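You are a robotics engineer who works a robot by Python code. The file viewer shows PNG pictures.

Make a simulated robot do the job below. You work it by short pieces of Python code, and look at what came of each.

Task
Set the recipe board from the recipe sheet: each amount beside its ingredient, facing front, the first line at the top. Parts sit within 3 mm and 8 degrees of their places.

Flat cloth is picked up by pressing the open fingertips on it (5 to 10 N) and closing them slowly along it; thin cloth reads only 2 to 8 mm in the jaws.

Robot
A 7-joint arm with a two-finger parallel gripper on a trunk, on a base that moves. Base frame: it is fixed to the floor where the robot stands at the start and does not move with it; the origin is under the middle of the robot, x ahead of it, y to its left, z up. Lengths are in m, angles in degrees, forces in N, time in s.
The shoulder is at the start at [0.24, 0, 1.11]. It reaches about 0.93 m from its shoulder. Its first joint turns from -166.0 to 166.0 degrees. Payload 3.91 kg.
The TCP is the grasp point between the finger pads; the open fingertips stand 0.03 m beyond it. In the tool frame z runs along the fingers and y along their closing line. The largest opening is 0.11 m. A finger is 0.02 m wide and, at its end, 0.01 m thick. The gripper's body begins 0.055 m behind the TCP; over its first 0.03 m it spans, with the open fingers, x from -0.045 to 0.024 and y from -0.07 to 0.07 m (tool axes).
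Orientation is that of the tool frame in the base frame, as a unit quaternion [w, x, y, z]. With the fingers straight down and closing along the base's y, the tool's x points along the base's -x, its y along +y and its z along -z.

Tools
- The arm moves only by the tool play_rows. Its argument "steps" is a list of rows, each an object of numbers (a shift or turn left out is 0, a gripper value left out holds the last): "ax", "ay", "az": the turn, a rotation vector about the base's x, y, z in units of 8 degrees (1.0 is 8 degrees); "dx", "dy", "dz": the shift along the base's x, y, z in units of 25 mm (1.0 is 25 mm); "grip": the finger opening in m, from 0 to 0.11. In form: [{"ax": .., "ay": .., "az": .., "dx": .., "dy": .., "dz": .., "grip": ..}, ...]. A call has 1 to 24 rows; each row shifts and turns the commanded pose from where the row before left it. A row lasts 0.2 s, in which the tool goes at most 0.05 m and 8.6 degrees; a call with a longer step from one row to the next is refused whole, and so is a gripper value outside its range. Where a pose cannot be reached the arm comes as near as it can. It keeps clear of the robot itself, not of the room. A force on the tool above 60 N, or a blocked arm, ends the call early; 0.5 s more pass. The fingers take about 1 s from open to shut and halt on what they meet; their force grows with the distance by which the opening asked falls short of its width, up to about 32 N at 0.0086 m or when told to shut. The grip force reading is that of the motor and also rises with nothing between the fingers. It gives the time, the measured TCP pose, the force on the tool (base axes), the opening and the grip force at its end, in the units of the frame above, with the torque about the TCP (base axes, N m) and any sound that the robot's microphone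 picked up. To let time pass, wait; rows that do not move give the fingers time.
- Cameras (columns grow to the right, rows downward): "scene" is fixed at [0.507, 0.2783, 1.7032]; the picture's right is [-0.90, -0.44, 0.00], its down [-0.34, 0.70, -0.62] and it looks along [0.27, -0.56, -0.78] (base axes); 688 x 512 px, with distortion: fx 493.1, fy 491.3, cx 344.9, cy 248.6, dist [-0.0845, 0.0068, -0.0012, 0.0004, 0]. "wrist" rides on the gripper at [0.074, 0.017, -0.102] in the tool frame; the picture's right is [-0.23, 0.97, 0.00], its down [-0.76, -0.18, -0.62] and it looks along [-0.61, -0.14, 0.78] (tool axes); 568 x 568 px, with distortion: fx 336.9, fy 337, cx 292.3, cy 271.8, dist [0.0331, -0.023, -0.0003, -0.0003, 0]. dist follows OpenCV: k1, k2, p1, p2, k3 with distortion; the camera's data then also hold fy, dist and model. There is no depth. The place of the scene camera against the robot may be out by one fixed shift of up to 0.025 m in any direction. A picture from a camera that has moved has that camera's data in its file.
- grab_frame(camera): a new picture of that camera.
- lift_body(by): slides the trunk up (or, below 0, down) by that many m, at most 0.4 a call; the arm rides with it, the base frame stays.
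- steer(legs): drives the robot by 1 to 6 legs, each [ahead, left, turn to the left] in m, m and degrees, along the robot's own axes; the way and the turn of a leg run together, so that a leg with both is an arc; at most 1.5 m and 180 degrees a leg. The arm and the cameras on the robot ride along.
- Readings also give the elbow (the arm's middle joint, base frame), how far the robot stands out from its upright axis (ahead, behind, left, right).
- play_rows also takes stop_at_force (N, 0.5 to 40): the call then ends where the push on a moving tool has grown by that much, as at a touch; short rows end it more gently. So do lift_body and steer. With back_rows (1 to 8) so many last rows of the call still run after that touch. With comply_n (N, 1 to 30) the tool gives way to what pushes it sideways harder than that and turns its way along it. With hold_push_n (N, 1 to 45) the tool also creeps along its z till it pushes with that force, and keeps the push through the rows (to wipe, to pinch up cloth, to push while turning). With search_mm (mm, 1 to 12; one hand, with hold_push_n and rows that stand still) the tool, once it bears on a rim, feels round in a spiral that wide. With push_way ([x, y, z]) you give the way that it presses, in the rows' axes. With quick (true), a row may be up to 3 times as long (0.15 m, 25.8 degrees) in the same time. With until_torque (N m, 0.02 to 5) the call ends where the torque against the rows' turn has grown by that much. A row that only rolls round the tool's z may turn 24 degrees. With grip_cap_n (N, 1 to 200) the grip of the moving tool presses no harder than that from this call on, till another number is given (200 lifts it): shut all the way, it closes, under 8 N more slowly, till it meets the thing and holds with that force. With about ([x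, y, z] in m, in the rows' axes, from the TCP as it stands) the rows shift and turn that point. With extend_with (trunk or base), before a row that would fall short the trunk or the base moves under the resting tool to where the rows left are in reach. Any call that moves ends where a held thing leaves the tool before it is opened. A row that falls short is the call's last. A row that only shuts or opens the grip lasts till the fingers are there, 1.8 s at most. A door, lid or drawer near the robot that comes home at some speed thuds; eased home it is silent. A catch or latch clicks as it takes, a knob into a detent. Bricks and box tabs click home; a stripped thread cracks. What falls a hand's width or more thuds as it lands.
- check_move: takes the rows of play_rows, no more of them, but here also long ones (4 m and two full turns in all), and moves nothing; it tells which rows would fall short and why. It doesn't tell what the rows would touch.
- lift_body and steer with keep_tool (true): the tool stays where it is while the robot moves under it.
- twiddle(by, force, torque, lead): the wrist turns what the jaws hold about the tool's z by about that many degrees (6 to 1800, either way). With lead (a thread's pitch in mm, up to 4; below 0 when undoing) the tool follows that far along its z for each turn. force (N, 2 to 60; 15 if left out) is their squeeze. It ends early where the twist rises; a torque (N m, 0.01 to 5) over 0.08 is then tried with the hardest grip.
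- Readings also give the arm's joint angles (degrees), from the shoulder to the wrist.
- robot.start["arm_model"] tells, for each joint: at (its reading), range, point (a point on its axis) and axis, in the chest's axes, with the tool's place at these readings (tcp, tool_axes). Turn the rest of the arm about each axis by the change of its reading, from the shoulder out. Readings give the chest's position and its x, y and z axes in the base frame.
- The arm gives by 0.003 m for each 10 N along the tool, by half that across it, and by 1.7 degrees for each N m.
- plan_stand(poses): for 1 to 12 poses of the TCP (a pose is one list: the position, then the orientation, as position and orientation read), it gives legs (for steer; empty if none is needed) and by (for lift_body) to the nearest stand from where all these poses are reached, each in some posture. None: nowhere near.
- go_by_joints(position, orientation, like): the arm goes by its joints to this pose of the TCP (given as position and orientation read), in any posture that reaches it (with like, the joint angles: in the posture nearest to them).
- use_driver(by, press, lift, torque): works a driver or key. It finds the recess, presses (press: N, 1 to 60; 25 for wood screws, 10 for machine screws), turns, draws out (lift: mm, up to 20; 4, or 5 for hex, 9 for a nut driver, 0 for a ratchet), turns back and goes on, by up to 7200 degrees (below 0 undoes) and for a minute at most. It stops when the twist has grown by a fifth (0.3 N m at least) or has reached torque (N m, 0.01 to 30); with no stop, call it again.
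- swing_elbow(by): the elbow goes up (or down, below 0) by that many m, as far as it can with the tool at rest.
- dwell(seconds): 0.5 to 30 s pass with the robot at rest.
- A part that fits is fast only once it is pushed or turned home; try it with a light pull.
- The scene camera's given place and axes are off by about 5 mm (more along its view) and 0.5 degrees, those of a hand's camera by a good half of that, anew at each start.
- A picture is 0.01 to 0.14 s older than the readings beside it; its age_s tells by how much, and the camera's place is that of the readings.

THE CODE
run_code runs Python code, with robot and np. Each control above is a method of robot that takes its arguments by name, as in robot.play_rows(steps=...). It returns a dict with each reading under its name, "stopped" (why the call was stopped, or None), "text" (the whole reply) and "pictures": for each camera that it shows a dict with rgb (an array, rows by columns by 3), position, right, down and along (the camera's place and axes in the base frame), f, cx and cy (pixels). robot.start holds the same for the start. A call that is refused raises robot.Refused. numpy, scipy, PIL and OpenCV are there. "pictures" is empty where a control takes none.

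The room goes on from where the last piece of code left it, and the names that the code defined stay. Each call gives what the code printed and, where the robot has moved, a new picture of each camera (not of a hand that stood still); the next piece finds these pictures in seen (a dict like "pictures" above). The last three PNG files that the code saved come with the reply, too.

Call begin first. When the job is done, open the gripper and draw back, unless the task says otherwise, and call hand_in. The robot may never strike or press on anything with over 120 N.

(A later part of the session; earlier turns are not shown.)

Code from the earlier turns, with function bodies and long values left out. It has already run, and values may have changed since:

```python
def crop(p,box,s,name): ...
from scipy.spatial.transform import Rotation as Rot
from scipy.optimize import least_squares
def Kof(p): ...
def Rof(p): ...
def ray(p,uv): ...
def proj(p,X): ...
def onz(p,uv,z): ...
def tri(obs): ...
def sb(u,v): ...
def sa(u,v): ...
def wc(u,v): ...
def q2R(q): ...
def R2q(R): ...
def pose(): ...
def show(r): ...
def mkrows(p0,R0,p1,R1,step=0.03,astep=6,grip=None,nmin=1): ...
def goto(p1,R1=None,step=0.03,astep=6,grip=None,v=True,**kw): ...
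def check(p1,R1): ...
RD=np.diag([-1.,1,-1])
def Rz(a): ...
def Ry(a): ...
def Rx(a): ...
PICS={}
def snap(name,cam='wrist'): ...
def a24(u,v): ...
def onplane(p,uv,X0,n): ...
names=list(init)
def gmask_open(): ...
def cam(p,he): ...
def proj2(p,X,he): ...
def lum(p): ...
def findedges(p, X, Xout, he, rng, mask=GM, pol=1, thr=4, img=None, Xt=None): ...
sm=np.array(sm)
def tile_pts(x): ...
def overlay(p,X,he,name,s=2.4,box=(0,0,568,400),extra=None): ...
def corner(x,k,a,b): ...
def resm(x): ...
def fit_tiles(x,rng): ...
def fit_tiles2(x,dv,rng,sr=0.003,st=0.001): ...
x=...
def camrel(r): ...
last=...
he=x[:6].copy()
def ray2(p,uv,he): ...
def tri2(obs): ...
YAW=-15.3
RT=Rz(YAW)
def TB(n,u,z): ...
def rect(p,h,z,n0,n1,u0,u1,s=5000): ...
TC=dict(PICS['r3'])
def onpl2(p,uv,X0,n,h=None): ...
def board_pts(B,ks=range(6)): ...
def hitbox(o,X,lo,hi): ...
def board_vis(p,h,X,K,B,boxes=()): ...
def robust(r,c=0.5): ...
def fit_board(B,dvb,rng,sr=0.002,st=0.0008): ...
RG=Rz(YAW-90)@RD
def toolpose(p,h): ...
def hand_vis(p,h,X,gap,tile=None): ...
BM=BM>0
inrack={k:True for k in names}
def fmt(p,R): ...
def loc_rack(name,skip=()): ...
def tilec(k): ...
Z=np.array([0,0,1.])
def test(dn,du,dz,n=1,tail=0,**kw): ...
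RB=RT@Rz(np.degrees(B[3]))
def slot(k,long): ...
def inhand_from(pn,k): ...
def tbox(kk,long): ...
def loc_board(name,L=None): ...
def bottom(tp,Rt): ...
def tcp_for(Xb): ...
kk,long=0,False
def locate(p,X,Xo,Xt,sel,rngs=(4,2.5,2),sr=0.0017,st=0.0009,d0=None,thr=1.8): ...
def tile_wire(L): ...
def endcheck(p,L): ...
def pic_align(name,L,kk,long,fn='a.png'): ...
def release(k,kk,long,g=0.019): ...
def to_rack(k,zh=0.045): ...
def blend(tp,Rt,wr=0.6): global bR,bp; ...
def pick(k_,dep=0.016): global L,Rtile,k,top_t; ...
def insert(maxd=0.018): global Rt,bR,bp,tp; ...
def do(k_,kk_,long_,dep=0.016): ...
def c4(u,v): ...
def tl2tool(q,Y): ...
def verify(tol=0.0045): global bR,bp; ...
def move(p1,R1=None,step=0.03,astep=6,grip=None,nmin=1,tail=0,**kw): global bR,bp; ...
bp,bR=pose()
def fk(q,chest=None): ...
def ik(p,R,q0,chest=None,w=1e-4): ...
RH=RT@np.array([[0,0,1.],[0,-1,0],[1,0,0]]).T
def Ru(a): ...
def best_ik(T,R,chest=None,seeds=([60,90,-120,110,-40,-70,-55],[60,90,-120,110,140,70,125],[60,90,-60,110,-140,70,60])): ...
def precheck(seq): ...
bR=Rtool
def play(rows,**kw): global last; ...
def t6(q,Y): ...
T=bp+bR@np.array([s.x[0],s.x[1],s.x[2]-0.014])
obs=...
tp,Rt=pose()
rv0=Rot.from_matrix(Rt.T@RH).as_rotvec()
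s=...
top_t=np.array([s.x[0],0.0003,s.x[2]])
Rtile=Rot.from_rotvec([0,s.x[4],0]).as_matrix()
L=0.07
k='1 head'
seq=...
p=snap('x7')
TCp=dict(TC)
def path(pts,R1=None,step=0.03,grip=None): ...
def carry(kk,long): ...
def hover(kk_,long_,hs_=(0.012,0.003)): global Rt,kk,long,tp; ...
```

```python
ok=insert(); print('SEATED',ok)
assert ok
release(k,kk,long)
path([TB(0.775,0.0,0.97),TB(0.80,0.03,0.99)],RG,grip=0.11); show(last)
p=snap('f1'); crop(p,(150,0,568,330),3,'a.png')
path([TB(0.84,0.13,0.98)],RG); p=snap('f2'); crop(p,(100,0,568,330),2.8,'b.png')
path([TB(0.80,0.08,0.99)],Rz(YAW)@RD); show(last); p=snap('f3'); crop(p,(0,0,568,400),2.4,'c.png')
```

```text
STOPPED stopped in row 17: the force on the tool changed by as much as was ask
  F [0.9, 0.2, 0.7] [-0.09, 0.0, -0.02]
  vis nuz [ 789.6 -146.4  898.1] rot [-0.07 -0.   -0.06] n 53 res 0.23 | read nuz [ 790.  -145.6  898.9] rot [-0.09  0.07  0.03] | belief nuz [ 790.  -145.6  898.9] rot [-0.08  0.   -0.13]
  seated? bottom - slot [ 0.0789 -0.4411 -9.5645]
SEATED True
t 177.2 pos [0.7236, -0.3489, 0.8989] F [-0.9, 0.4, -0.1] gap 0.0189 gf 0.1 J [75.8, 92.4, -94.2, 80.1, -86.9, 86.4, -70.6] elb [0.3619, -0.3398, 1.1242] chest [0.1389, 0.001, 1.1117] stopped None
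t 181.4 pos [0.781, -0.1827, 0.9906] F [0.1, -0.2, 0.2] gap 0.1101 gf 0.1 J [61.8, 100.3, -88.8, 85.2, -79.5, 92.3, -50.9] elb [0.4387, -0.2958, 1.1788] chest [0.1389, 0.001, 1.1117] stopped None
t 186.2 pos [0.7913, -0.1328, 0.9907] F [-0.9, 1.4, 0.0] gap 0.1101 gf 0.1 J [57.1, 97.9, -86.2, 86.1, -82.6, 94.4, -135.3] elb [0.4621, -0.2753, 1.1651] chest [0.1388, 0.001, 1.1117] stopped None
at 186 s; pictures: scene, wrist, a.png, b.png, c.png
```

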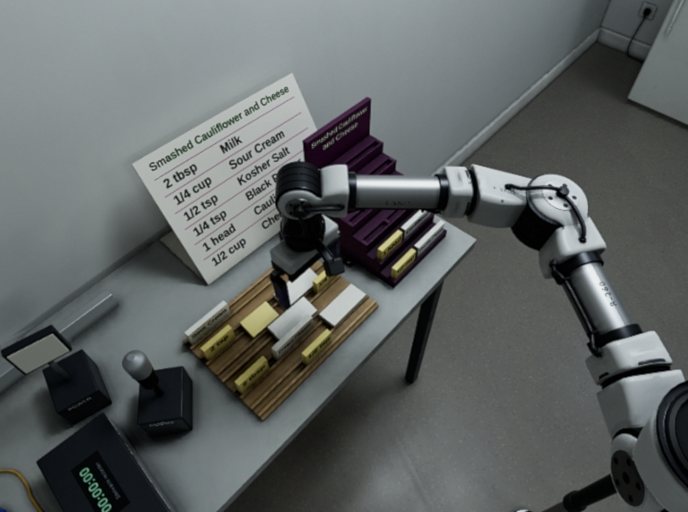

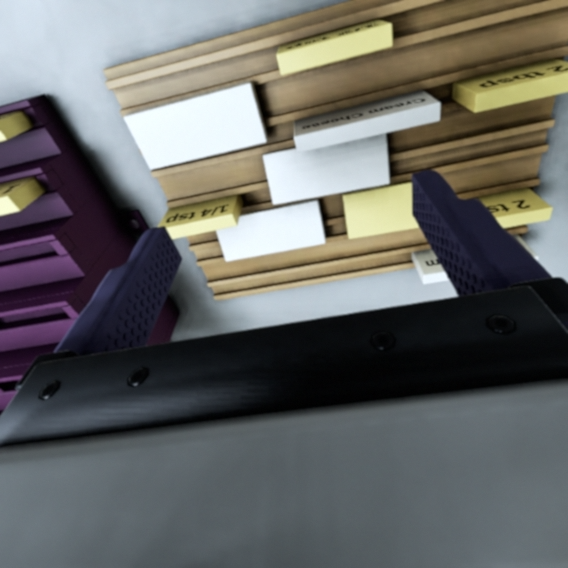

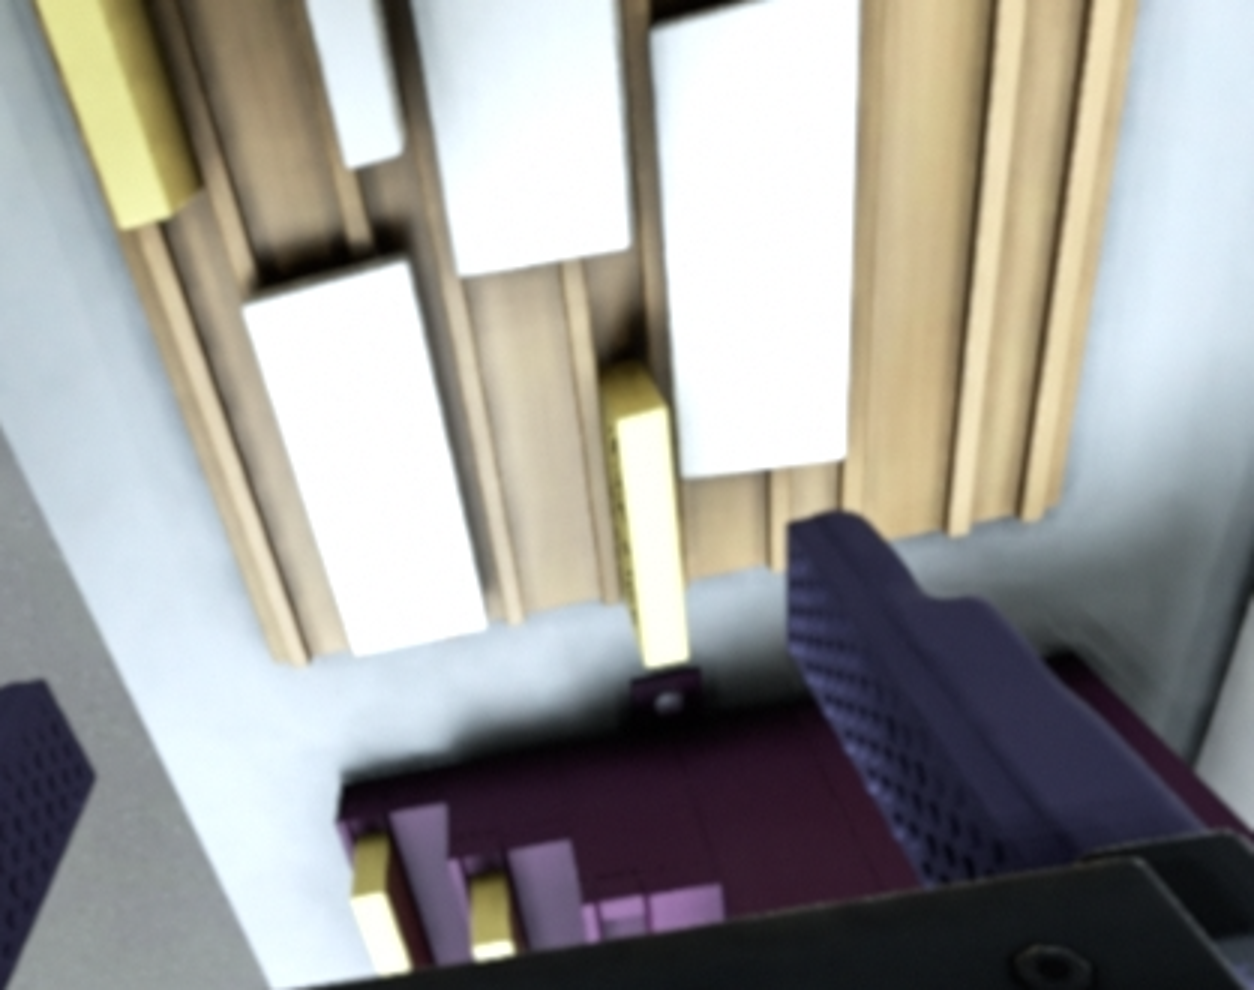

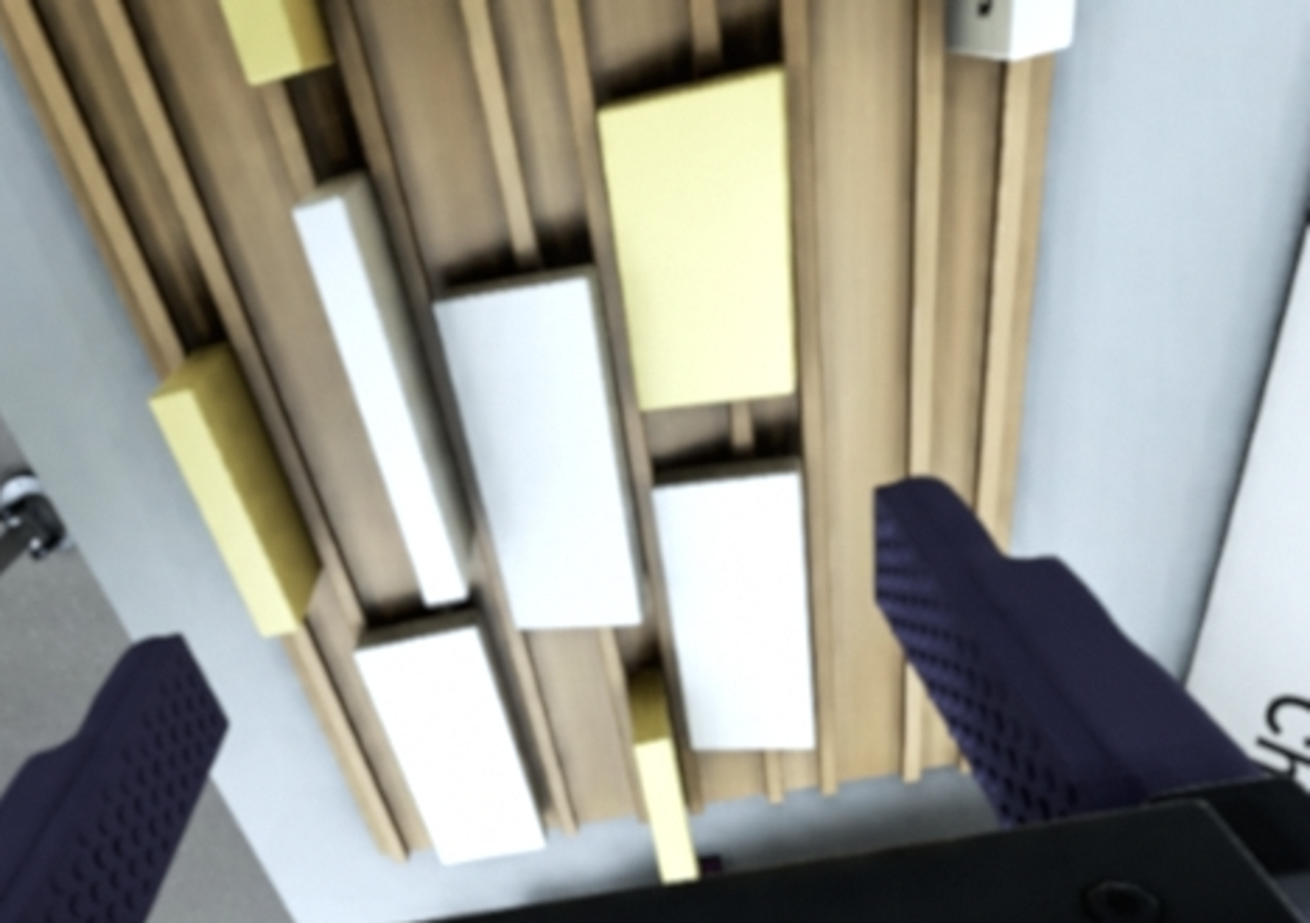

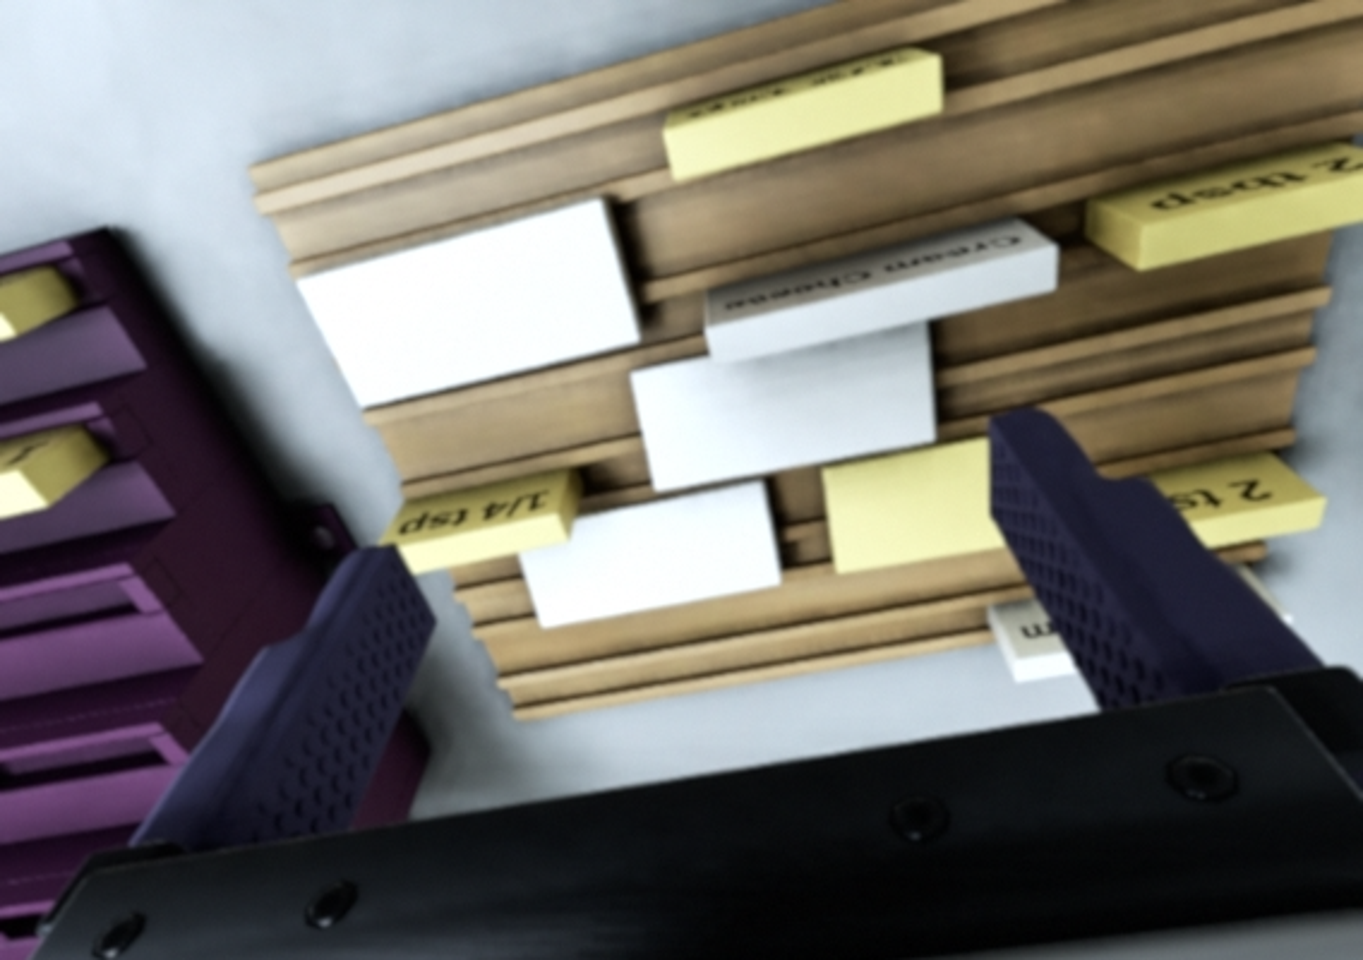

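```python
flat=['Kosher Salt','Milk','Black Pepper','1/4 cup']
for k_ in flat: inrack[k_]=False
X,Xo,Xt=tile_pts(x)
for v in('f1','f2','f3'):
    p=PICS[v]; sel=np.repeat([inrack[k_] and k_!='1/4 tsp' for k_ in names],len(sm))&hand_vis(p,he,X,0.11)
    d,n,m=locate(p,X,Xo,Xt,sel); print(v,n,m,(Rof(p)@d[3:]*1000).round(1))
cv_={'f1':lambda u,v:(150+u/3-.5,v/3-.5),'f2':lambda u,v:(100+u/2.8-.5,v/2.8-.5),'f3':a24}
OB={'Kosher Salt':[('f1','FL',244,307),('f1','BL',408,263),('f1','BR',486,627),('f1','FR',358,656),('f2','FL',356,653),('f2','BL',476,625),('f2','BR',543,846),('f2','FR',446,865),('f3','FL',603,199),('f3','BL',639,339),('f3','BR',363,406),('f3','FR',299,281)],
'Milk':[('f1','FR',459,277),('f1','BR',630,245),('f2','FL',436,305),('f2','BL',588,277),('f2','BR',640,623),('f2','FR',520,629),('f3','BL',935,440),('f3','BR',654,491),('f3','FR',632,373)],
'Black Pepper':[('f1','FL',651,33),('f1','FR',682,478),('f1','BR',845,458),('f2','FL',653,490),('f2','BL',799,472),('f2','BR',813,748),('f2','FR',694,749),('f3','FL',762,481),('f3','BL',780,582),('f3','BR',544,627)],
'1/4 cup':[('f2','FL',599,114),('f2','BL',783,68),('f2','BR',794,392),('f2','FR',643,410),('f3','FR',823,468),('f3','BR',836,573)]}
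FL={}
def Lof(k_): return 0.07 if k_[0].isdigit() else 0.1
for k_,ob in OB.items():
    Lk=Lof(k_)
    def f(q):
        r=[]
        for v,c,u_,v_ in ob:
            Y=[(-.02 if c[0]=='F' else .02),(Lk/2 if c[1]=='L' else -Lk/2),0]
            r+=list(proj2(PICS[v],RT@t6(q,Y),he+PICS[v]['d'])[0]-cv_[v](u_,v_))
        return np.r_[r,q[3]/0.01]
    s=least_squares(f,[.83,.1,.83,0,0,0],x_scale=1e-3); FL[k_]=s.x
    print(k_,(s.x[:3]*1000).round(1),np.degrees(s.x[3:]).round(1),np.std(s.fun).round(2))
for uv in[(616,420),(667,406),(646,667),(688,663)]: print(onpl2(PICS['f1'],cv_['f1'](*uv),[0,0,x[6]],[0,0,1],he+PICS['f1']['d'])@RT)
```

```text
f1 23 0.44402779410442533 [-0.3  0.2  0.2]
f2 70 0.34715241348508863 [0.4 0.6 0.3]
f3 93 0.11219325614560499 [-0.6  0.6 -0. ]
Kosher Salt [783.8  10.2 823.5] [0.2 0.6 0.5] 0.69
Milk [837.  102.8 823.9] [  0.3 -12.   -1.6] 0.59
Black Pepper [885.5  40.3 822.8] [  0.1 -14.1   0.2] 0.71
1/4 cup [886.7 147.8 822.8] [  0.1 -13.3  -1. ] 0.75
[0.8462 0.0209 0.8486]
[0.8582 0.0214 0.8486]
[ 0.847  -0.0481  0.8486]
[ 0.8585 -0.0495  0.8486]
at 186 s; pictures: none, as the robot has not moved
```

```python
def refit(k_,views,rngs=(4,2.5,2)):
    i=names.index(k_); ns=len(sm); sl=slice(i*ns,(i+1)*ns)
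    for rng in rngs:
        X,Xo,Xt=[a[sl] for a in tile_pts(x)];D=[]
        for v in views:
            p=PICS[v];h=he+p.get('d',0)
            ok,e,n,b=findedges(p,X,Xo,h,rng,mask=BM,Xt=Xt,thr=3); ok&=hand_vis(p,h,X,p['gap']); D.append((p,h,ok,e,n))
        q0=x[10+3*i:13+3*i].copy()
        def f(q):
            y=x.copy();y[10+3*i:13+3*i]=q;X=tile_pts(y)[0][sl]
            return np.concatenate([robust(((proj2(p,X[ok],h)-e[ok])*n[ok]).sum(1)) for p,h,ok,e,n in D]+[(q-q0)/[.005,.005,.05]])
        s=least_squares(f,q0,x_scale=1e-3); x[10+3*i:13+3*i]=s.x
    print(k_,(tilec(k_)@RT*1000).round(1),np.degrees(s.x[2]).round(2),len(s.fun),np.median(abs(s.fun)).round(2))
i=names.index('1/4 tsp'); x[10+3*i:12+3*i]=TB(0.8525,-0.0139,0)[:2]
for k_ in names:
    if inrack[k_]: refit(k_,['f1','f2','f3'])
def pick(k_,dep=0.016,R=None):
    global top_t,Rtile,L,k
    k=k_; L=Lof(k); R=RG if R is None else R
    T=tilec(k)+0.042*Z
    precheck([(T,R),(tilec(k)+(0.03-dep)*Z,R),(tilec(k)+0.11*Z,R)])
    if np.linalg.norm(bp-T)>0.004: move(T,R,step=0.015)
    tp,Rt=loc_rack('h'); assert np.linalg.norm(tp-bp)<0.005
    blend(tp,Rt)
    r=move(tilec(k)+(0.03-dep)*Z,R,step=0.005,stop_at_force=6); assert not r['stopped']
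    tp,Rt=loc_rack('g0'); top_t,Rtile=inhand_from('g0',k); print('  in hand',top_t*1000)
    assert abs(top_t[1])<0.0018
    top_t[1]=0.0003
    Rtile=Rot.from_rotvec([0,Rot.from_matrix(Rt.T@R).as_rotvec()[1],0]).as_matrix()
    play([dict(grip=0.0)]); show(last); assert 0.009<last['finger_gap']<0.013
    r=move(bp+0.015*Z,step=0.004,stop_at_force=6); assert not r['stopped']
    move(bp+0.07*Z,step=0.02); inrack[k]=False; show(last)
path([TB(0.83,0.02,0.97)],RG,grip=0.028)
path([tilec('1/4 tsp')+0.042*Z],RG); show(last)
pick('1/4 tsp'); carry(2,False); hover(2,False)
```

```text
1/2 tsp [753.4 118.5 848.6] -15.34 78 0.56
Cream Cheese [803.5 133.4 848.6] -15.38 71 0.41
2 tbsp [803.6 240.6 848.6] -15.1 26 0.19
1/4 tsp [852.5 -13.9 848.6] -14.8 70 0.29
2 tsp [903.7 240.4 848.6] -15.28 15 0.09
Sour Cream [954.4 225.2 848.6] -15.86 11 0.17
t 190.9 pos [0.8192, -0.2383, 0.8885] F [-0.8, 0.2, 0.2] gap 0.0284 gf 0.1 J [57.8, 91.4, -95.2, 71.2, -87.0, 85.7, -61.6] elb [0.4615, -0.2836, 1.121] chest [0.1399, -0.0004, 1.1153] stopped None
  vis nuz [853.2 -13.7 889.7] rot [-0.09  0.16 -0.04] n 17 res 0.49 | read nuz [853.  -13.7 888.5] rot [-0.11  0.23  0.03] | belief nuz [852.5 -13.9 890.6] rot [ 0.  0. -0.]
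  vis nuz [852.1 -15.3 862.6] rot [-0.15  0.08  0.02] n 14 res 0.38 | read nuz [851.3 -14.6 860.5] rot [-0.18  0.14 -0.07] | belief nuz [852.5 -13.9 862.6] rot [ 0.  0. -0.]
  in hand [ 1.4177  0.3929 14.047 ]
t 193.5 pos [0.8192, -0.2394, 0.8632] F [1.2, -0.1, -0.4] gap 0.0108 gf 31.6 J [57.7, 89.4, -96.7, 71.0, -88.5, 83.6, -61.5] elb [0.4613, -0.2856, 1.1067] chest [0.1399, -0.0005, 1.1152] stopped None
t 196.0 pos [0.8174, -0.2393, 0.9484] F [-0.6, 1.1, -1.0] gap 0.0108 gf 31.6 J [58.2, 95.9, -92.3, 71.4, -83.7, 89.9, -61.7] elb [0.4581, -0.2874, 1.1517] chest [0.1399, -0.0005, 1.1152] stopped None
t 199.0 pos [0.7595, -0.3621, 0.9803] F [-0.5, 0.2, -0.1] gap 0.0108 gf 32.0 J [68.9, 98.1, -90.5, 67.7, -82.4, 92.7, -75.8] elb [0.401, -0.3213, 1.1678] chest [0.1398, -0.0005, 1.1153] stopped None
  vis nuz [ 828.9 -148.   948. ] rot [-0.24  0.08 -0.06] n 78 res 0.22 | read nuz [ 829.4 -149.3  948.1] rot [-0.18  0.14 -0.07] | belief nuz [ 829.4 -147.8  948.3] rot [-0.15  0.   -0.13]
  bottom - slot [-0.5364 -0.3538 11.6938] end 0.10115820411464721
  vis nuz [ 829.  -148.3  939.7] rot [-0.2   0.02  0.01] n 65 res 0.18 | read nuz [ 828.2 -148.6  940.2] rot [-0.18  0.14 -0.07] | belief nuz [ 829.4 -147.5  939.3] rot [-0.15  0.   -0.13]
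  bottom - slot [-0.4236 -0.8112  3.416 ] end 0.28826284598496704
  vis nuz [ 829.1 -146.9  939.3] rot [-0.16  0.06  0.04] n 66 res 0.23 | read nuz [ 829.2 -147.   938.8] rot [-0.18  0.14 -0.07] | belief nuz [ 829.7 -146.9  939.3] rot [-0.15  0.   -0.13]
  bottom - slot [-0.3012  0.5931  3.0714] end 0.2909305948514074
  vis nuz [ 829.8 -147.6  939.2] rot [-0.22  0.03 -0.05] n 64 res 0.17 | read nuz [ 830.6 -147.7  939.3] rot [-0.18  0.14 -0.07] | belief nuz [ 829.9 -147.4  939.3] rot [-0.15  0.   -0.13]
  bottom - slot [ 0.3809 -0.1361  2.9239] end 0.29093842634264344
at 203 s; pictures: scene, wrist, a.png
```

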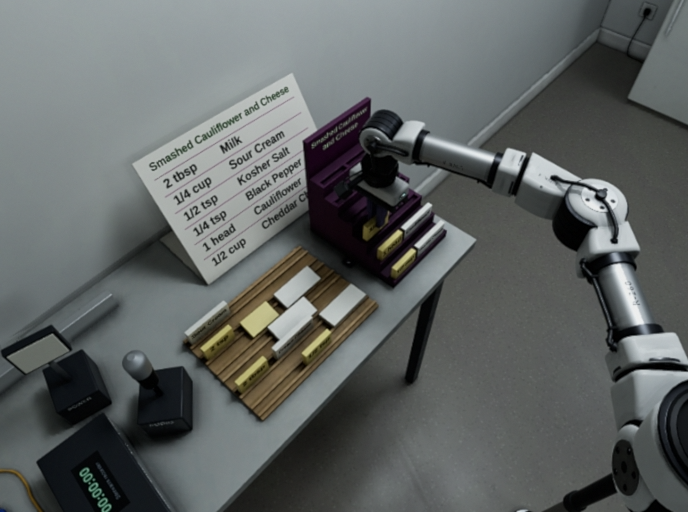

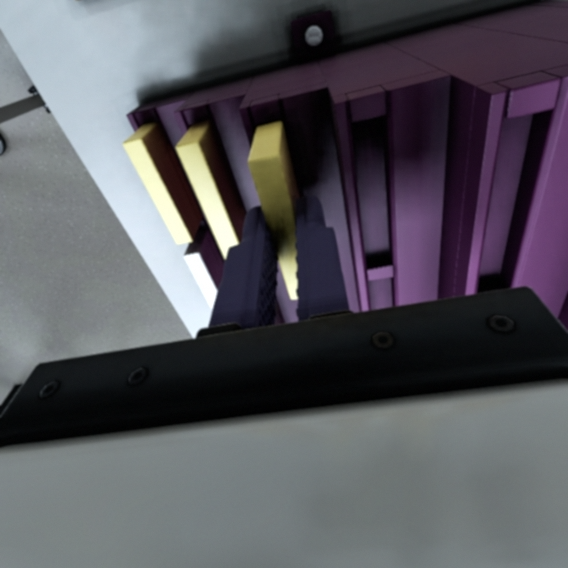

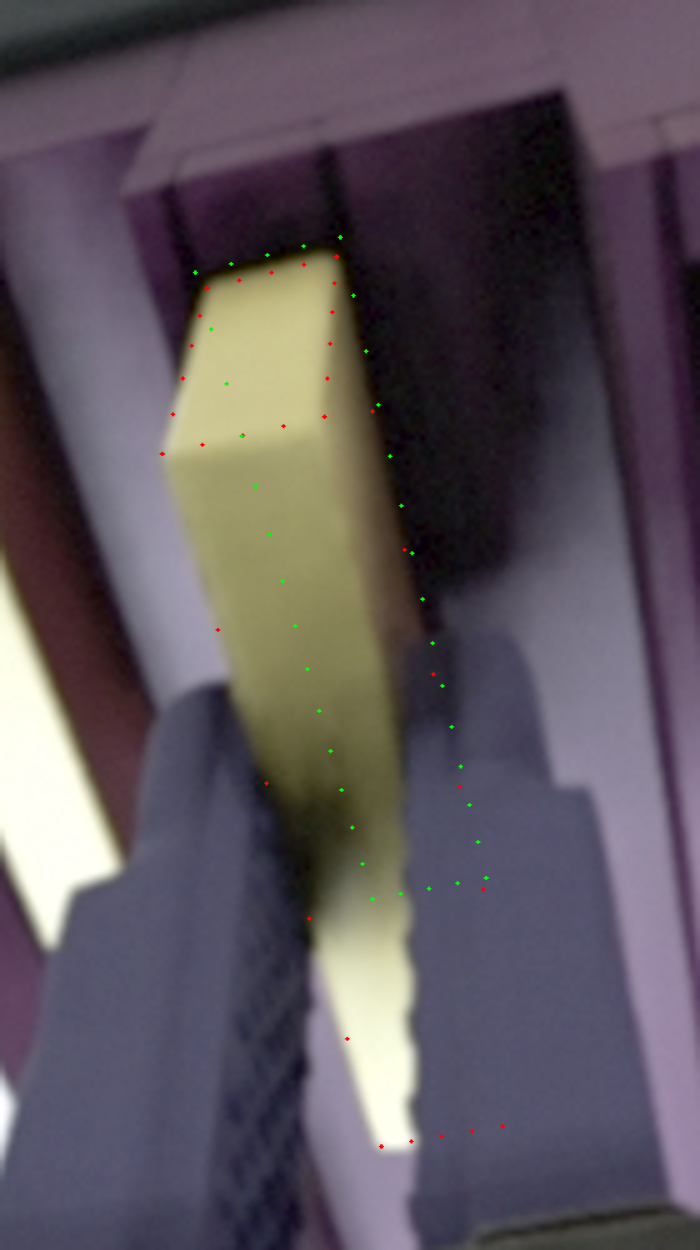

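```python
ok=insert(); print('SEATED',ok)
assert ok
release(k,kk,long)
path([TB(0.815,0.02,1.0)],RG,grip=0.11)
def flatframe(k_): q=FL[k_]; return RT@q[:3],RT@Rot.from_rotvec(q[3:]).as_matrix()
def flatgrasp(c,Rf,el,d=0.002,h=0.008):
    R=Rf@Ry(-el)@RD; return c+Rf@[d,0,-h]-0.03*R[:,2],R
k='Black Pepper'; L=Lof(k); el=15
cF,Rf=flatframe(k); Tg,Rg=flatgrasp(cF,Rf,el); print(Tg@RT,Rg[:,2]@RT)
seq=[(TB(0.83,0.04,0.98),Rz(YAW)@RD),(Tg-0.07*Rg[:,2]+0.01*Z,Rg),(Tg-0.028*Rg[:,2],Rg)]
precheck(seq+[(Tg,Rg),(Tg+0.1*Z,Rg)])
for q,R in seq: move(q,R,step=0.015,astep=5); show(last)
def flat_pts(c,Rf,L):
    E=[(s*.02,f*L/2,s,0) for s in(1,-1) for f in np.linspace(-.9,.9,14)]+[(f*.02,s*L/2,0,s) for s in(1,-1) for f in np.linspace(-.8,.8,8)]
    E=np.array(E);z=np.zeros(len(E));Y=np.c_[E[:,:2],z]
    return c+Y@Rf.T,c+(Y+1e-3*np.c_[E[:,2:],z])@Rf.T,c+(Y+1e-3*np.c_[E[:,3],E[:,2],z])@Rf.T
def loc_flat(name,fn='a.png'):
    p=snap(name); X,Xo,Xt=flat_pts(cF,Rf,L); sel=hand_vis(p,he,X,last['finger_gap'])
    o=cam(p,he)[0]@RT
    for k_ in names:
        if inrack[k_]: c=tilec(k_)@RT; sel&=~hitbox(o,X@RT,c-[.008,Lof(k_)/2+.002,.04],c+[.008,Lof(k_)/2+.002,.002])
    d,n,m=locate(p,X,Xo,Xt,sel,rngs=(6,3,2),thr=4); tp,Rt=toolpose(p,he+d)
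    print('  tile centre in tool',((cF-tp)@Rt*1000).round(1),'rot err',np.degrees(Rot.from_matrix(Rg.T@Rt).as_rotvec()).round(2),n,'res %.2f'%m,'vis-belief',((tp-bp)@RT*1000).round(1))
    overlay(p,X[p['ok']],he+d,fn,s=2.4); return tp,Rt
tp,Rt=loc_flat('q0')
```

```text
STOPPED stopped in row 19: the force on the tool changed by as much as was ask
  F [0.1, 0.3, 0.5] [-0.02, 0.0, 0.01]
  vis nuz [ 829.5 -147.5  925.7] rot [-0.21  0.09 -0.09] n 50 res 0.23 | read nuz [ 829.5 -148.2  926.5] rot [-0.18  0.14 -0.07] | belief nuz [ 829.5 -148.2  926.5] rot [-0.15  0.   -0.13]
  seated? bottom - slot [ -0.0018  -0.1009 -10.5903]
SEATED True
t 207.6 pos [0.761, -0.3618, 0.9265] F [-0.3, -0.1, -0.1] gap 0.0186 gf 0.0 J [69.0, 94.0, -93.4, 68.7, -85.2, 88.5, -75.2] elb [0.4, -0.3256, 1.1356] chest [0.1399, -0.0005, 1.1152] stopped None
[0.8748 0.0402 0.8418] [ 0.4865  0.0032 -0.8737]
t 215.7 pos [0.8097, -0.1799, 0.9782] F [-0.5, 0.4, -0.4] gap 0.1099 gf 0.1 J [57.1, 96.7, -87.8, 78.5, -83.9, 93.5, -143.1] elb [0.463, -0.2821, 1.1576] chest [0.1399, -0.0005, 1.1153] stopped None
t 217.3 pos [0.8203, -0.1852, 0.913] F [0.1, -0.5, -1.8] gap 0.1099 gf 0.2 J [68.8, 90.7, -94.0, 101.5, -112.9, 67.1, -126.9] elb [0.4031, -0.3224, 1.117] chest [0.1399, -0.0005, 1.1153] stopped None
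t 218.5 pos [0.8402, -0.1882, 0.8634] F [0.1, -0.7, -0.2] gap 0.1099 gf 0.0 J [65.9, 87.5, -97.1, 95.9, -115.6, 63.8, -128.1] elb [0.4212, -0.3114, 1.0876] chest [0.1389, 0.001, 1.1082] stopped None
  tile centre in tool [-1.2  0.7 47.4] rot err [-0.14  0.31 -0.21] 23 res 0.26 vis-belief [ 0.4 -0.8 -2.5]
at 219 s; pictures: scene, wrist, a.png
```

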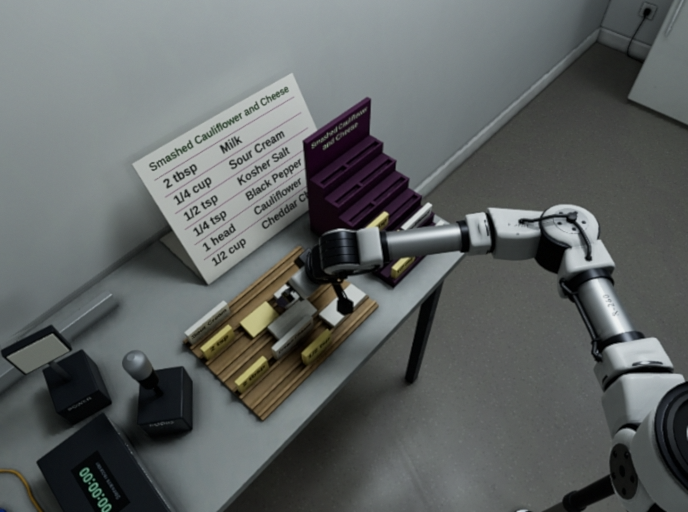

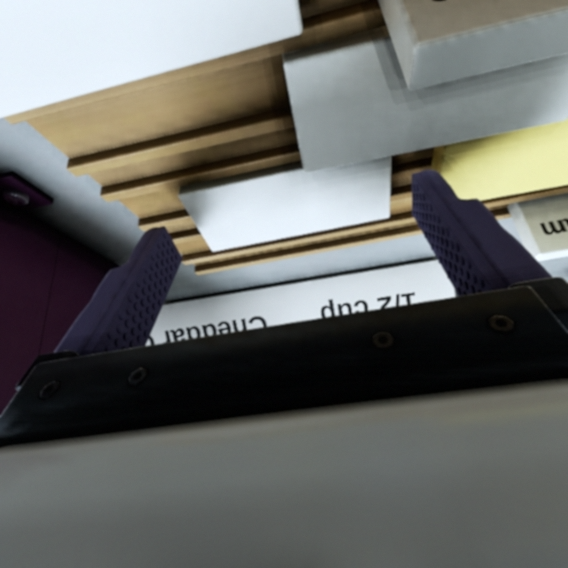

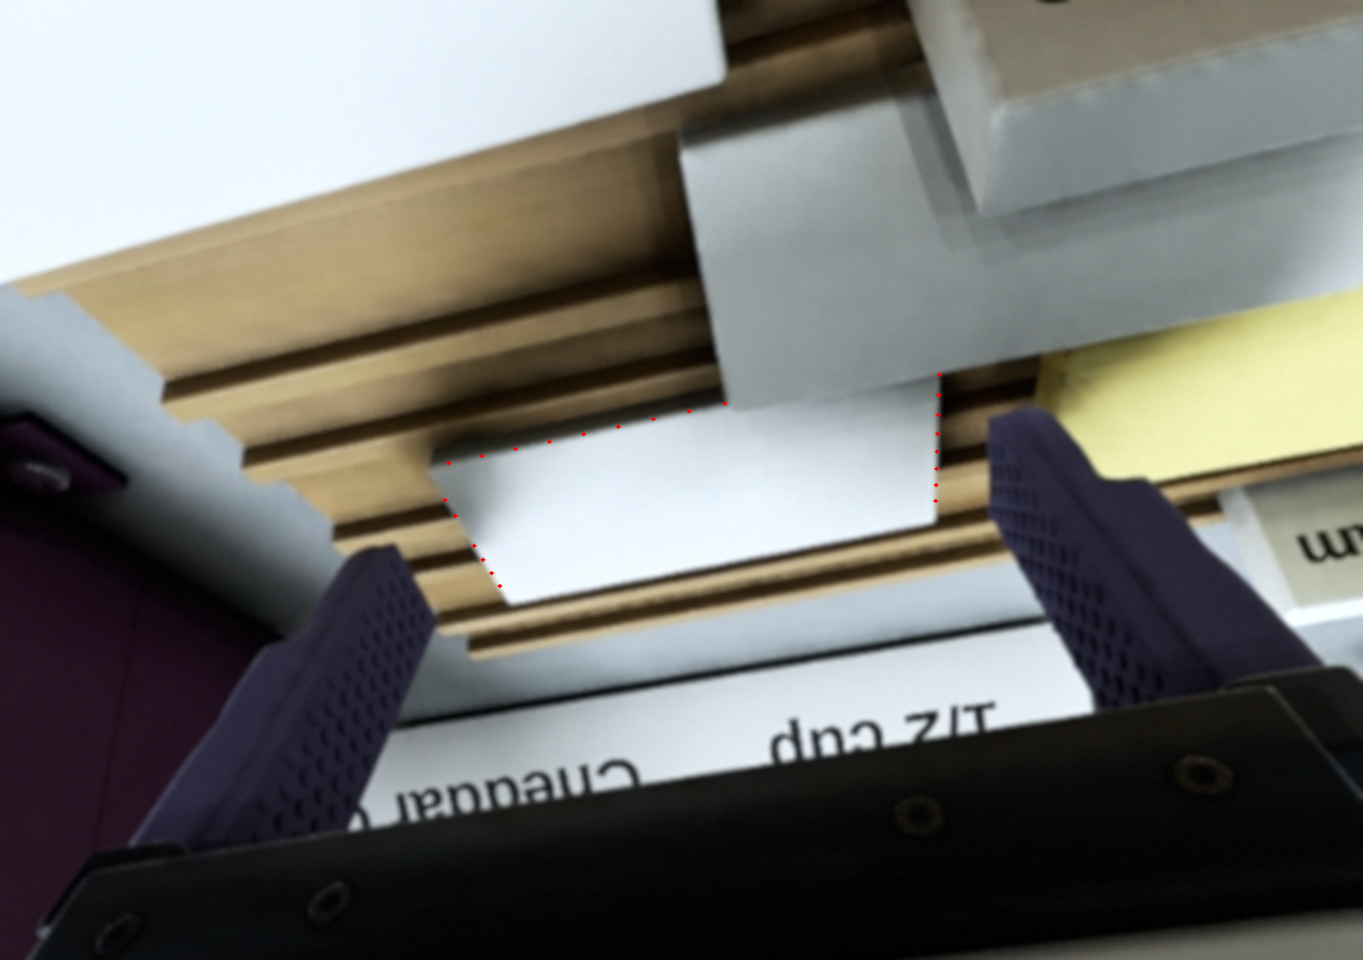

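```python
blend(tp,Rt,0.3)
r=move(Tg,Rg,step=0.003,stop_at_force=3); show(last)
tp,Rt=loc_flat('q1')
p=PICS['q1'];overlay(p,flat_pts(cF,Rf,L)[0],he+p['d'],'a.png',s=2.4)
```

```text
t 220.7 pos [0.8535, -0.1915, 0.8432] F [-0.3, 0.6, -0.3] gap 0.1099 gf 0.0 J [64.1, 85.9, -98.5, 92.2, -116.6, 61.8, -129.1] elb [0.4285, -0.3061, 1.0795] chest [0.1388, 0.001, 1.1082] stopped None
  tile centre in tool [ 0.   0.5 22.8] rot err [-0.08  0.28  0.01] 23 res 0.19 vis-belief [-0.3 -0.5  1.1]
at 221 s; pictures: scene, wrist, a.png
```

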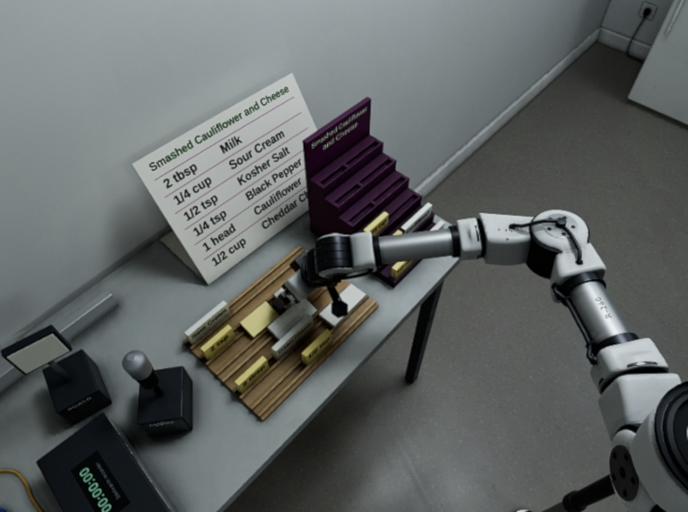

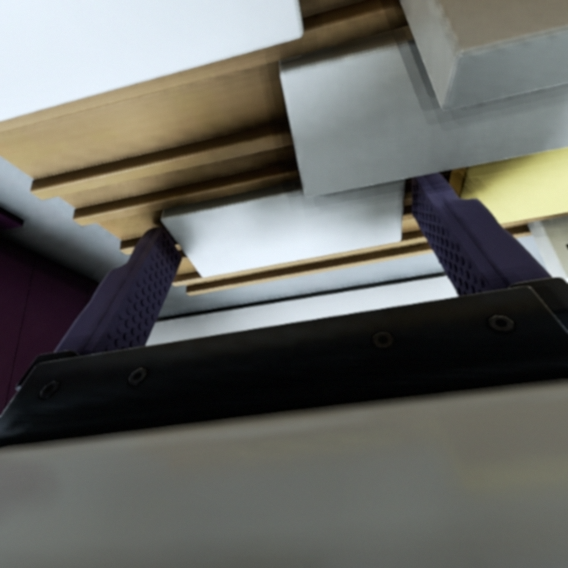

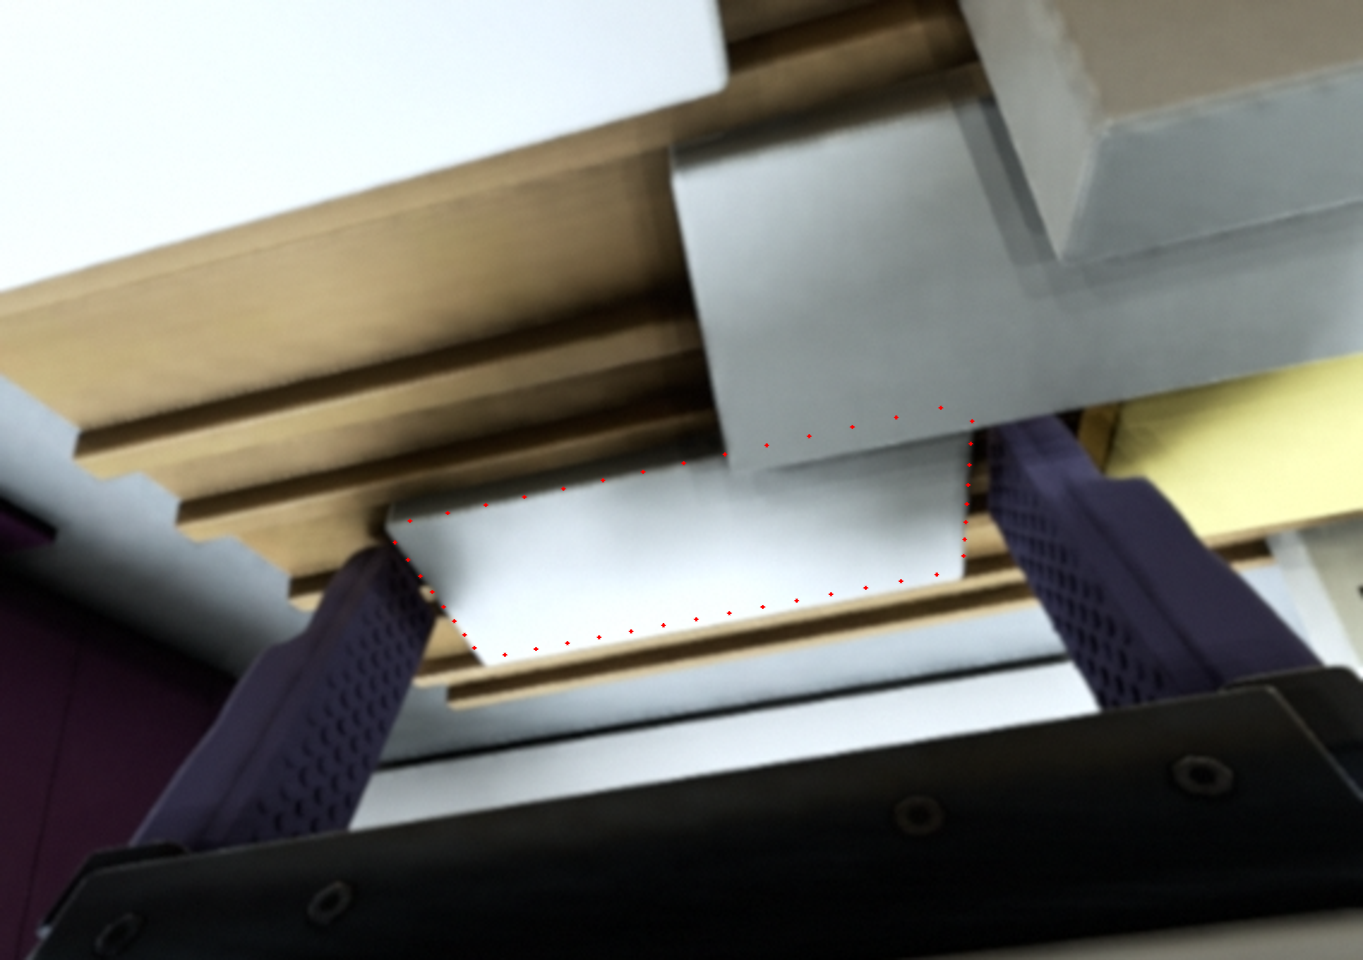

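```python
ch,Rh_=(cF-tp)@Rt,Rt.T@Rf     # flat tile's back-face centre and axes in the tool frame
ch[1]=0
play([dict(grip=0.0)]); show(last); assert abs(last['finger_gap']-L)<0.004
r=move(bp+0.02*Z,step=0.004,stop_at_force=5); assert not r['stopped']
move(bp+0.09*Z,step=0.015); show(last)
def fit_held(name,fn='a.png'):
    global ch,Rh_
    p=snap(name); TCp=dict(TC);TCp['rgb']=p['rgb'];TCp.pop('L',None)
    overlay(TCp,np.vstack([flat_pts(ch,Rh_,L)[0],flat_pts(ch-0.012*Rh_[:,2],Rh_,L)[0][14:28]]),he,fn,s=4,box=(130,130,470,330))
fit_held('q2')
```

```text
t 221.8 pos [0.8534, -0.1915, 0.8432] F [0.8, -0.1, 0.2] gap 0.0991 gf 32.5 J [64.1, 85.9, -98.5, 92.3, -116.7, 61.8, -129.0] elb [0.4285, -0.3061, 1.0795] chest [0.1388, 0.001, 1.1082] stopped None
t 224.9 pos [0.8526, -0.1924, 0.9556] F [-0.6, 0.6, -1.1] gap 0.0991 gf 31.7 J [64.8, 93.4, -90.1, 93.8, -107.5, 69.4, -132.1] elb [0.4263, -0.3116, 1.1355] chest [0.1396, 0.0, 1.1137] stopped None
at 225 s; pictures: scene, wrist, a.png
```

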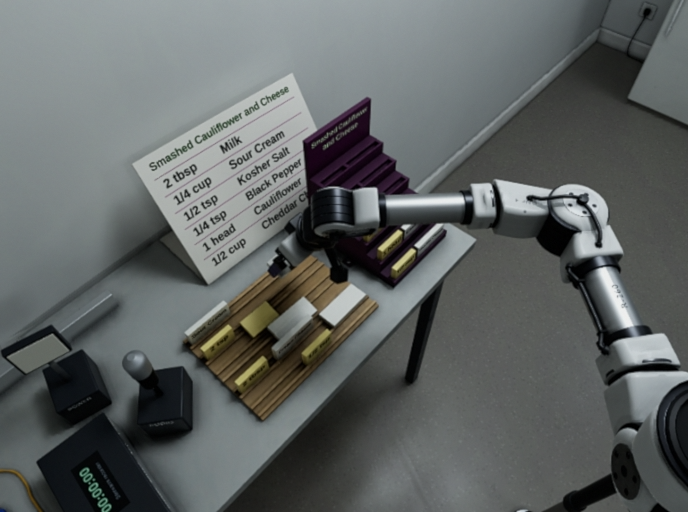

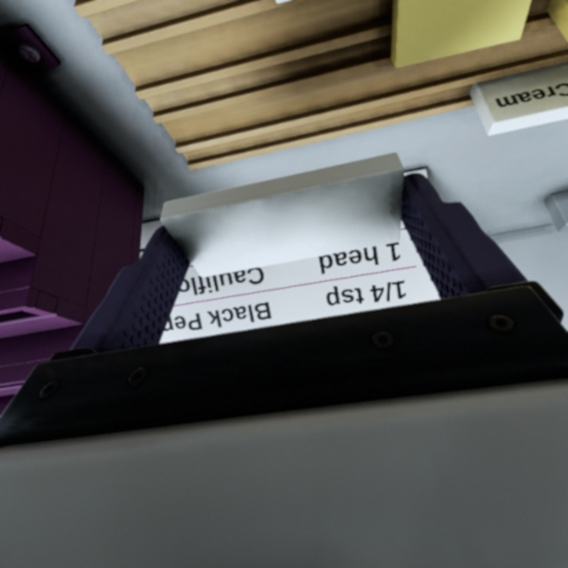

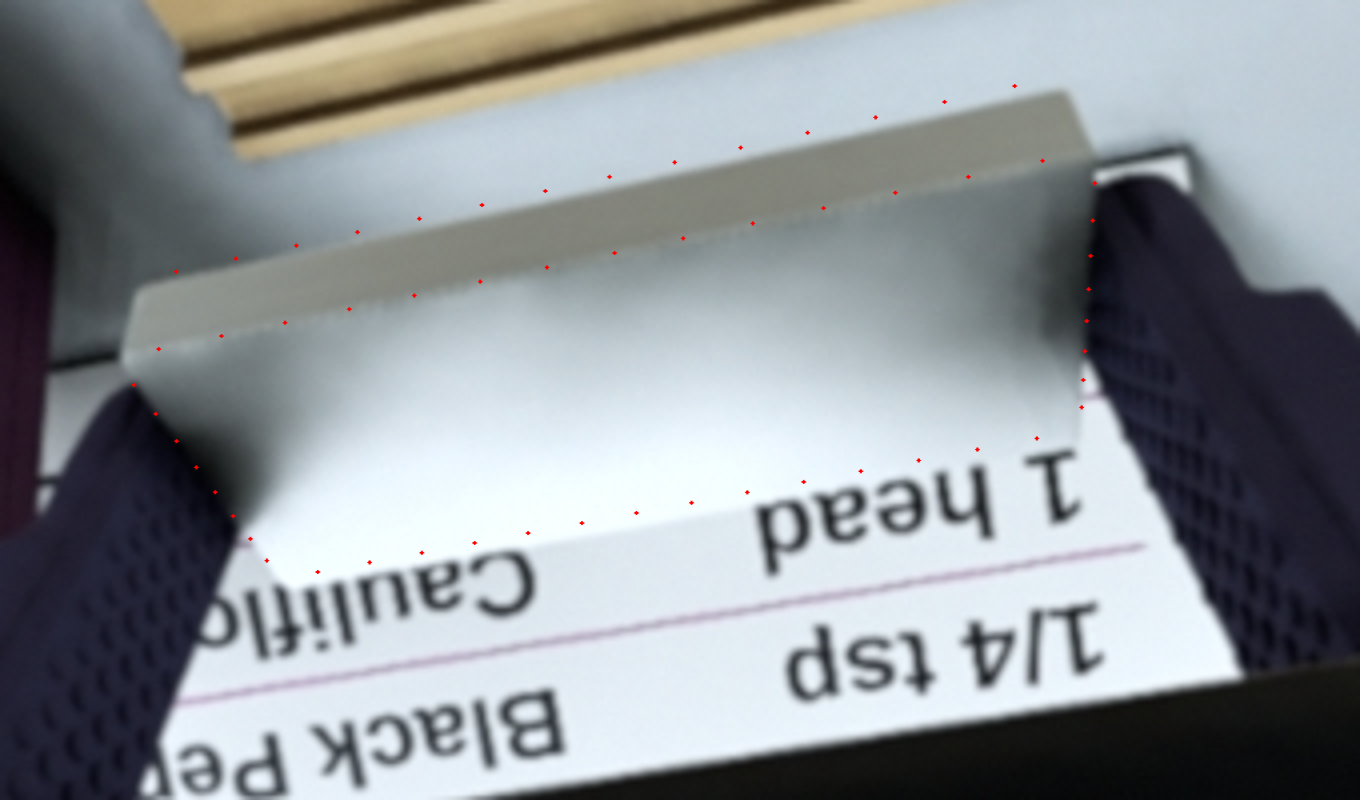

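```python
def c4b(u,v): return (130+u/4-.5,130+v/4-.5)
def fit_corners(obs,Hfree=False):
    def f(q):
        R=Rot.from_rotvec([0,q[3],0]).as_matrix()@Rh_; Hh=q[4]
        return np.r_[np.ravel([proj2(TC,q[:3]+R@[a*Hh/2,b*L/2,-c*.012],he)[0]-c4b(*uv) for (a,b,c),uv in obs]),(Hh-0.04)/(1 if Hfree else 1e-5)]
    s=least_squares(f,np.r_[ch,0,0.04],x_scale=1e-3); print((s.x[:3]*1000).round(1),np.degrees(s.x[3]).round(1),s.x[4],s.fun.round(1)); return s.x
obs=[((-1,-1,0),(122,358)),((-1,1,0),(1095,152)),((1,-1,0),(290,588)),((1,1,0),(1076,443)),((-1,-1,1),(140,288)),((-1,1,1),(1066,90))]
print(ch*1000); q=fit_corners(obs); q2=fit_corners(obs,True)
```

```text
[ 0.0261  0.     22.8486]
[-1.3 -0.  23.4] -2.2 0.04000015472702846 [ 0.2  0.8 -0.4  0.7 -1.3  0.1  1.2 -0.4  0.9 -0.1 -0.7 -1.2  0. ]
[-1.7 -0.  23.8] -1.2 0.04096050082043452 [ 0.1  0.9 -0.3  0.8 -0.4  0.3  0.8  0.   0.6 -0.4 -0.7 -1.6  0. ]
at 225 s; pictures: none, as the robot has not moved
```

```python
ch=np.array([-0.0015,0,0.0236]); Rh_=Ry(-1.8)@Rh_
def stand_pose(psi=20,n=0.715,u=0.365):
    Rff=RT@Rz(psi)@np.array([[0,0,-1.],[0,-1,0],[-1,0,0]]).T
    R=Rff@Rh_.T; c=TB(n,u,0.8005+0.0203)
    return c-R@ch,R,c,Rff
def go_stand(psi=20,n=0.715,u=0.365):
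    global Ts,Rs,cs,Rfs
    Ts,Rs,cs,Rfs=stand_pose(psi,n,u); Rv=Rz(YAW-180+psi)@RD
    mid=Rot.from_rotvec(0.55*Rot.from_matrix(Rs@Rv.T).as_rotvec()).as_matrix()@Rv
    seq=[(TB(0.79,0.12,0.98),Rz(YAW-10)@RD),(TB(0.76,0.22,0.98),Rz(YAW-80)@RD),(TB(0.72,u-.03,0.98),Rv),(TB(n-.02,u-.01,0.94),mid),(Ts+0.05*Z,Rs),(Ts+0.012*Z,Rs)]
    precheck(seq+[(Ts-0.003*Z,Rs),(Ts-0.04*Rs[:,2],Rs),(Ts-0.04*Rs[:,2]+0.06*Z,Rs)])
    for q,R in seq: move(q,R,step=0.02,astep=5); show(last); assert last['finger_gap']>L-0.004
go_stand()
fit_held('q3')
```

```text
Traceback (most recent call last):
  File "code50", line 14, in <module>
    go_stand()
    ~~~~~~~~^^
  File "code50", line 12, in go_stand
    precheck(seq+[(Ts-0.003*Z,Rs),(Ts-0.04*Rs[:,2],Rs),(Ts-0.04*Rs[:,2]+0.06*Z,Rs)])
    ~~~~~~~~^^^^^^^^^^^^^^^^^^^^^^^^^^^^^^^^^^^^^^^^^^^^^^^^^^^^^^^^^^^^^^^^^^^^^^^^
  File "code34", line 12, in precheck
    if t!='every row is in reach' or len(rows)>24: raise RuntimeError(t)
                                                   ^^^^^^^^^^^^^^^^^^^^^
RuntimeError: would fall short: row 13, 14, 15, 16, 17 (row 13: joint 2, 3, 5 at its end (1 is at the shoulder); short by 0.012 m and 6.0 degrees; another posture of the arm reaches the last pose; with extend_with the robot looks for a place from which the rows are in reach)
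at 225 s; pictures: scene, wrist
```

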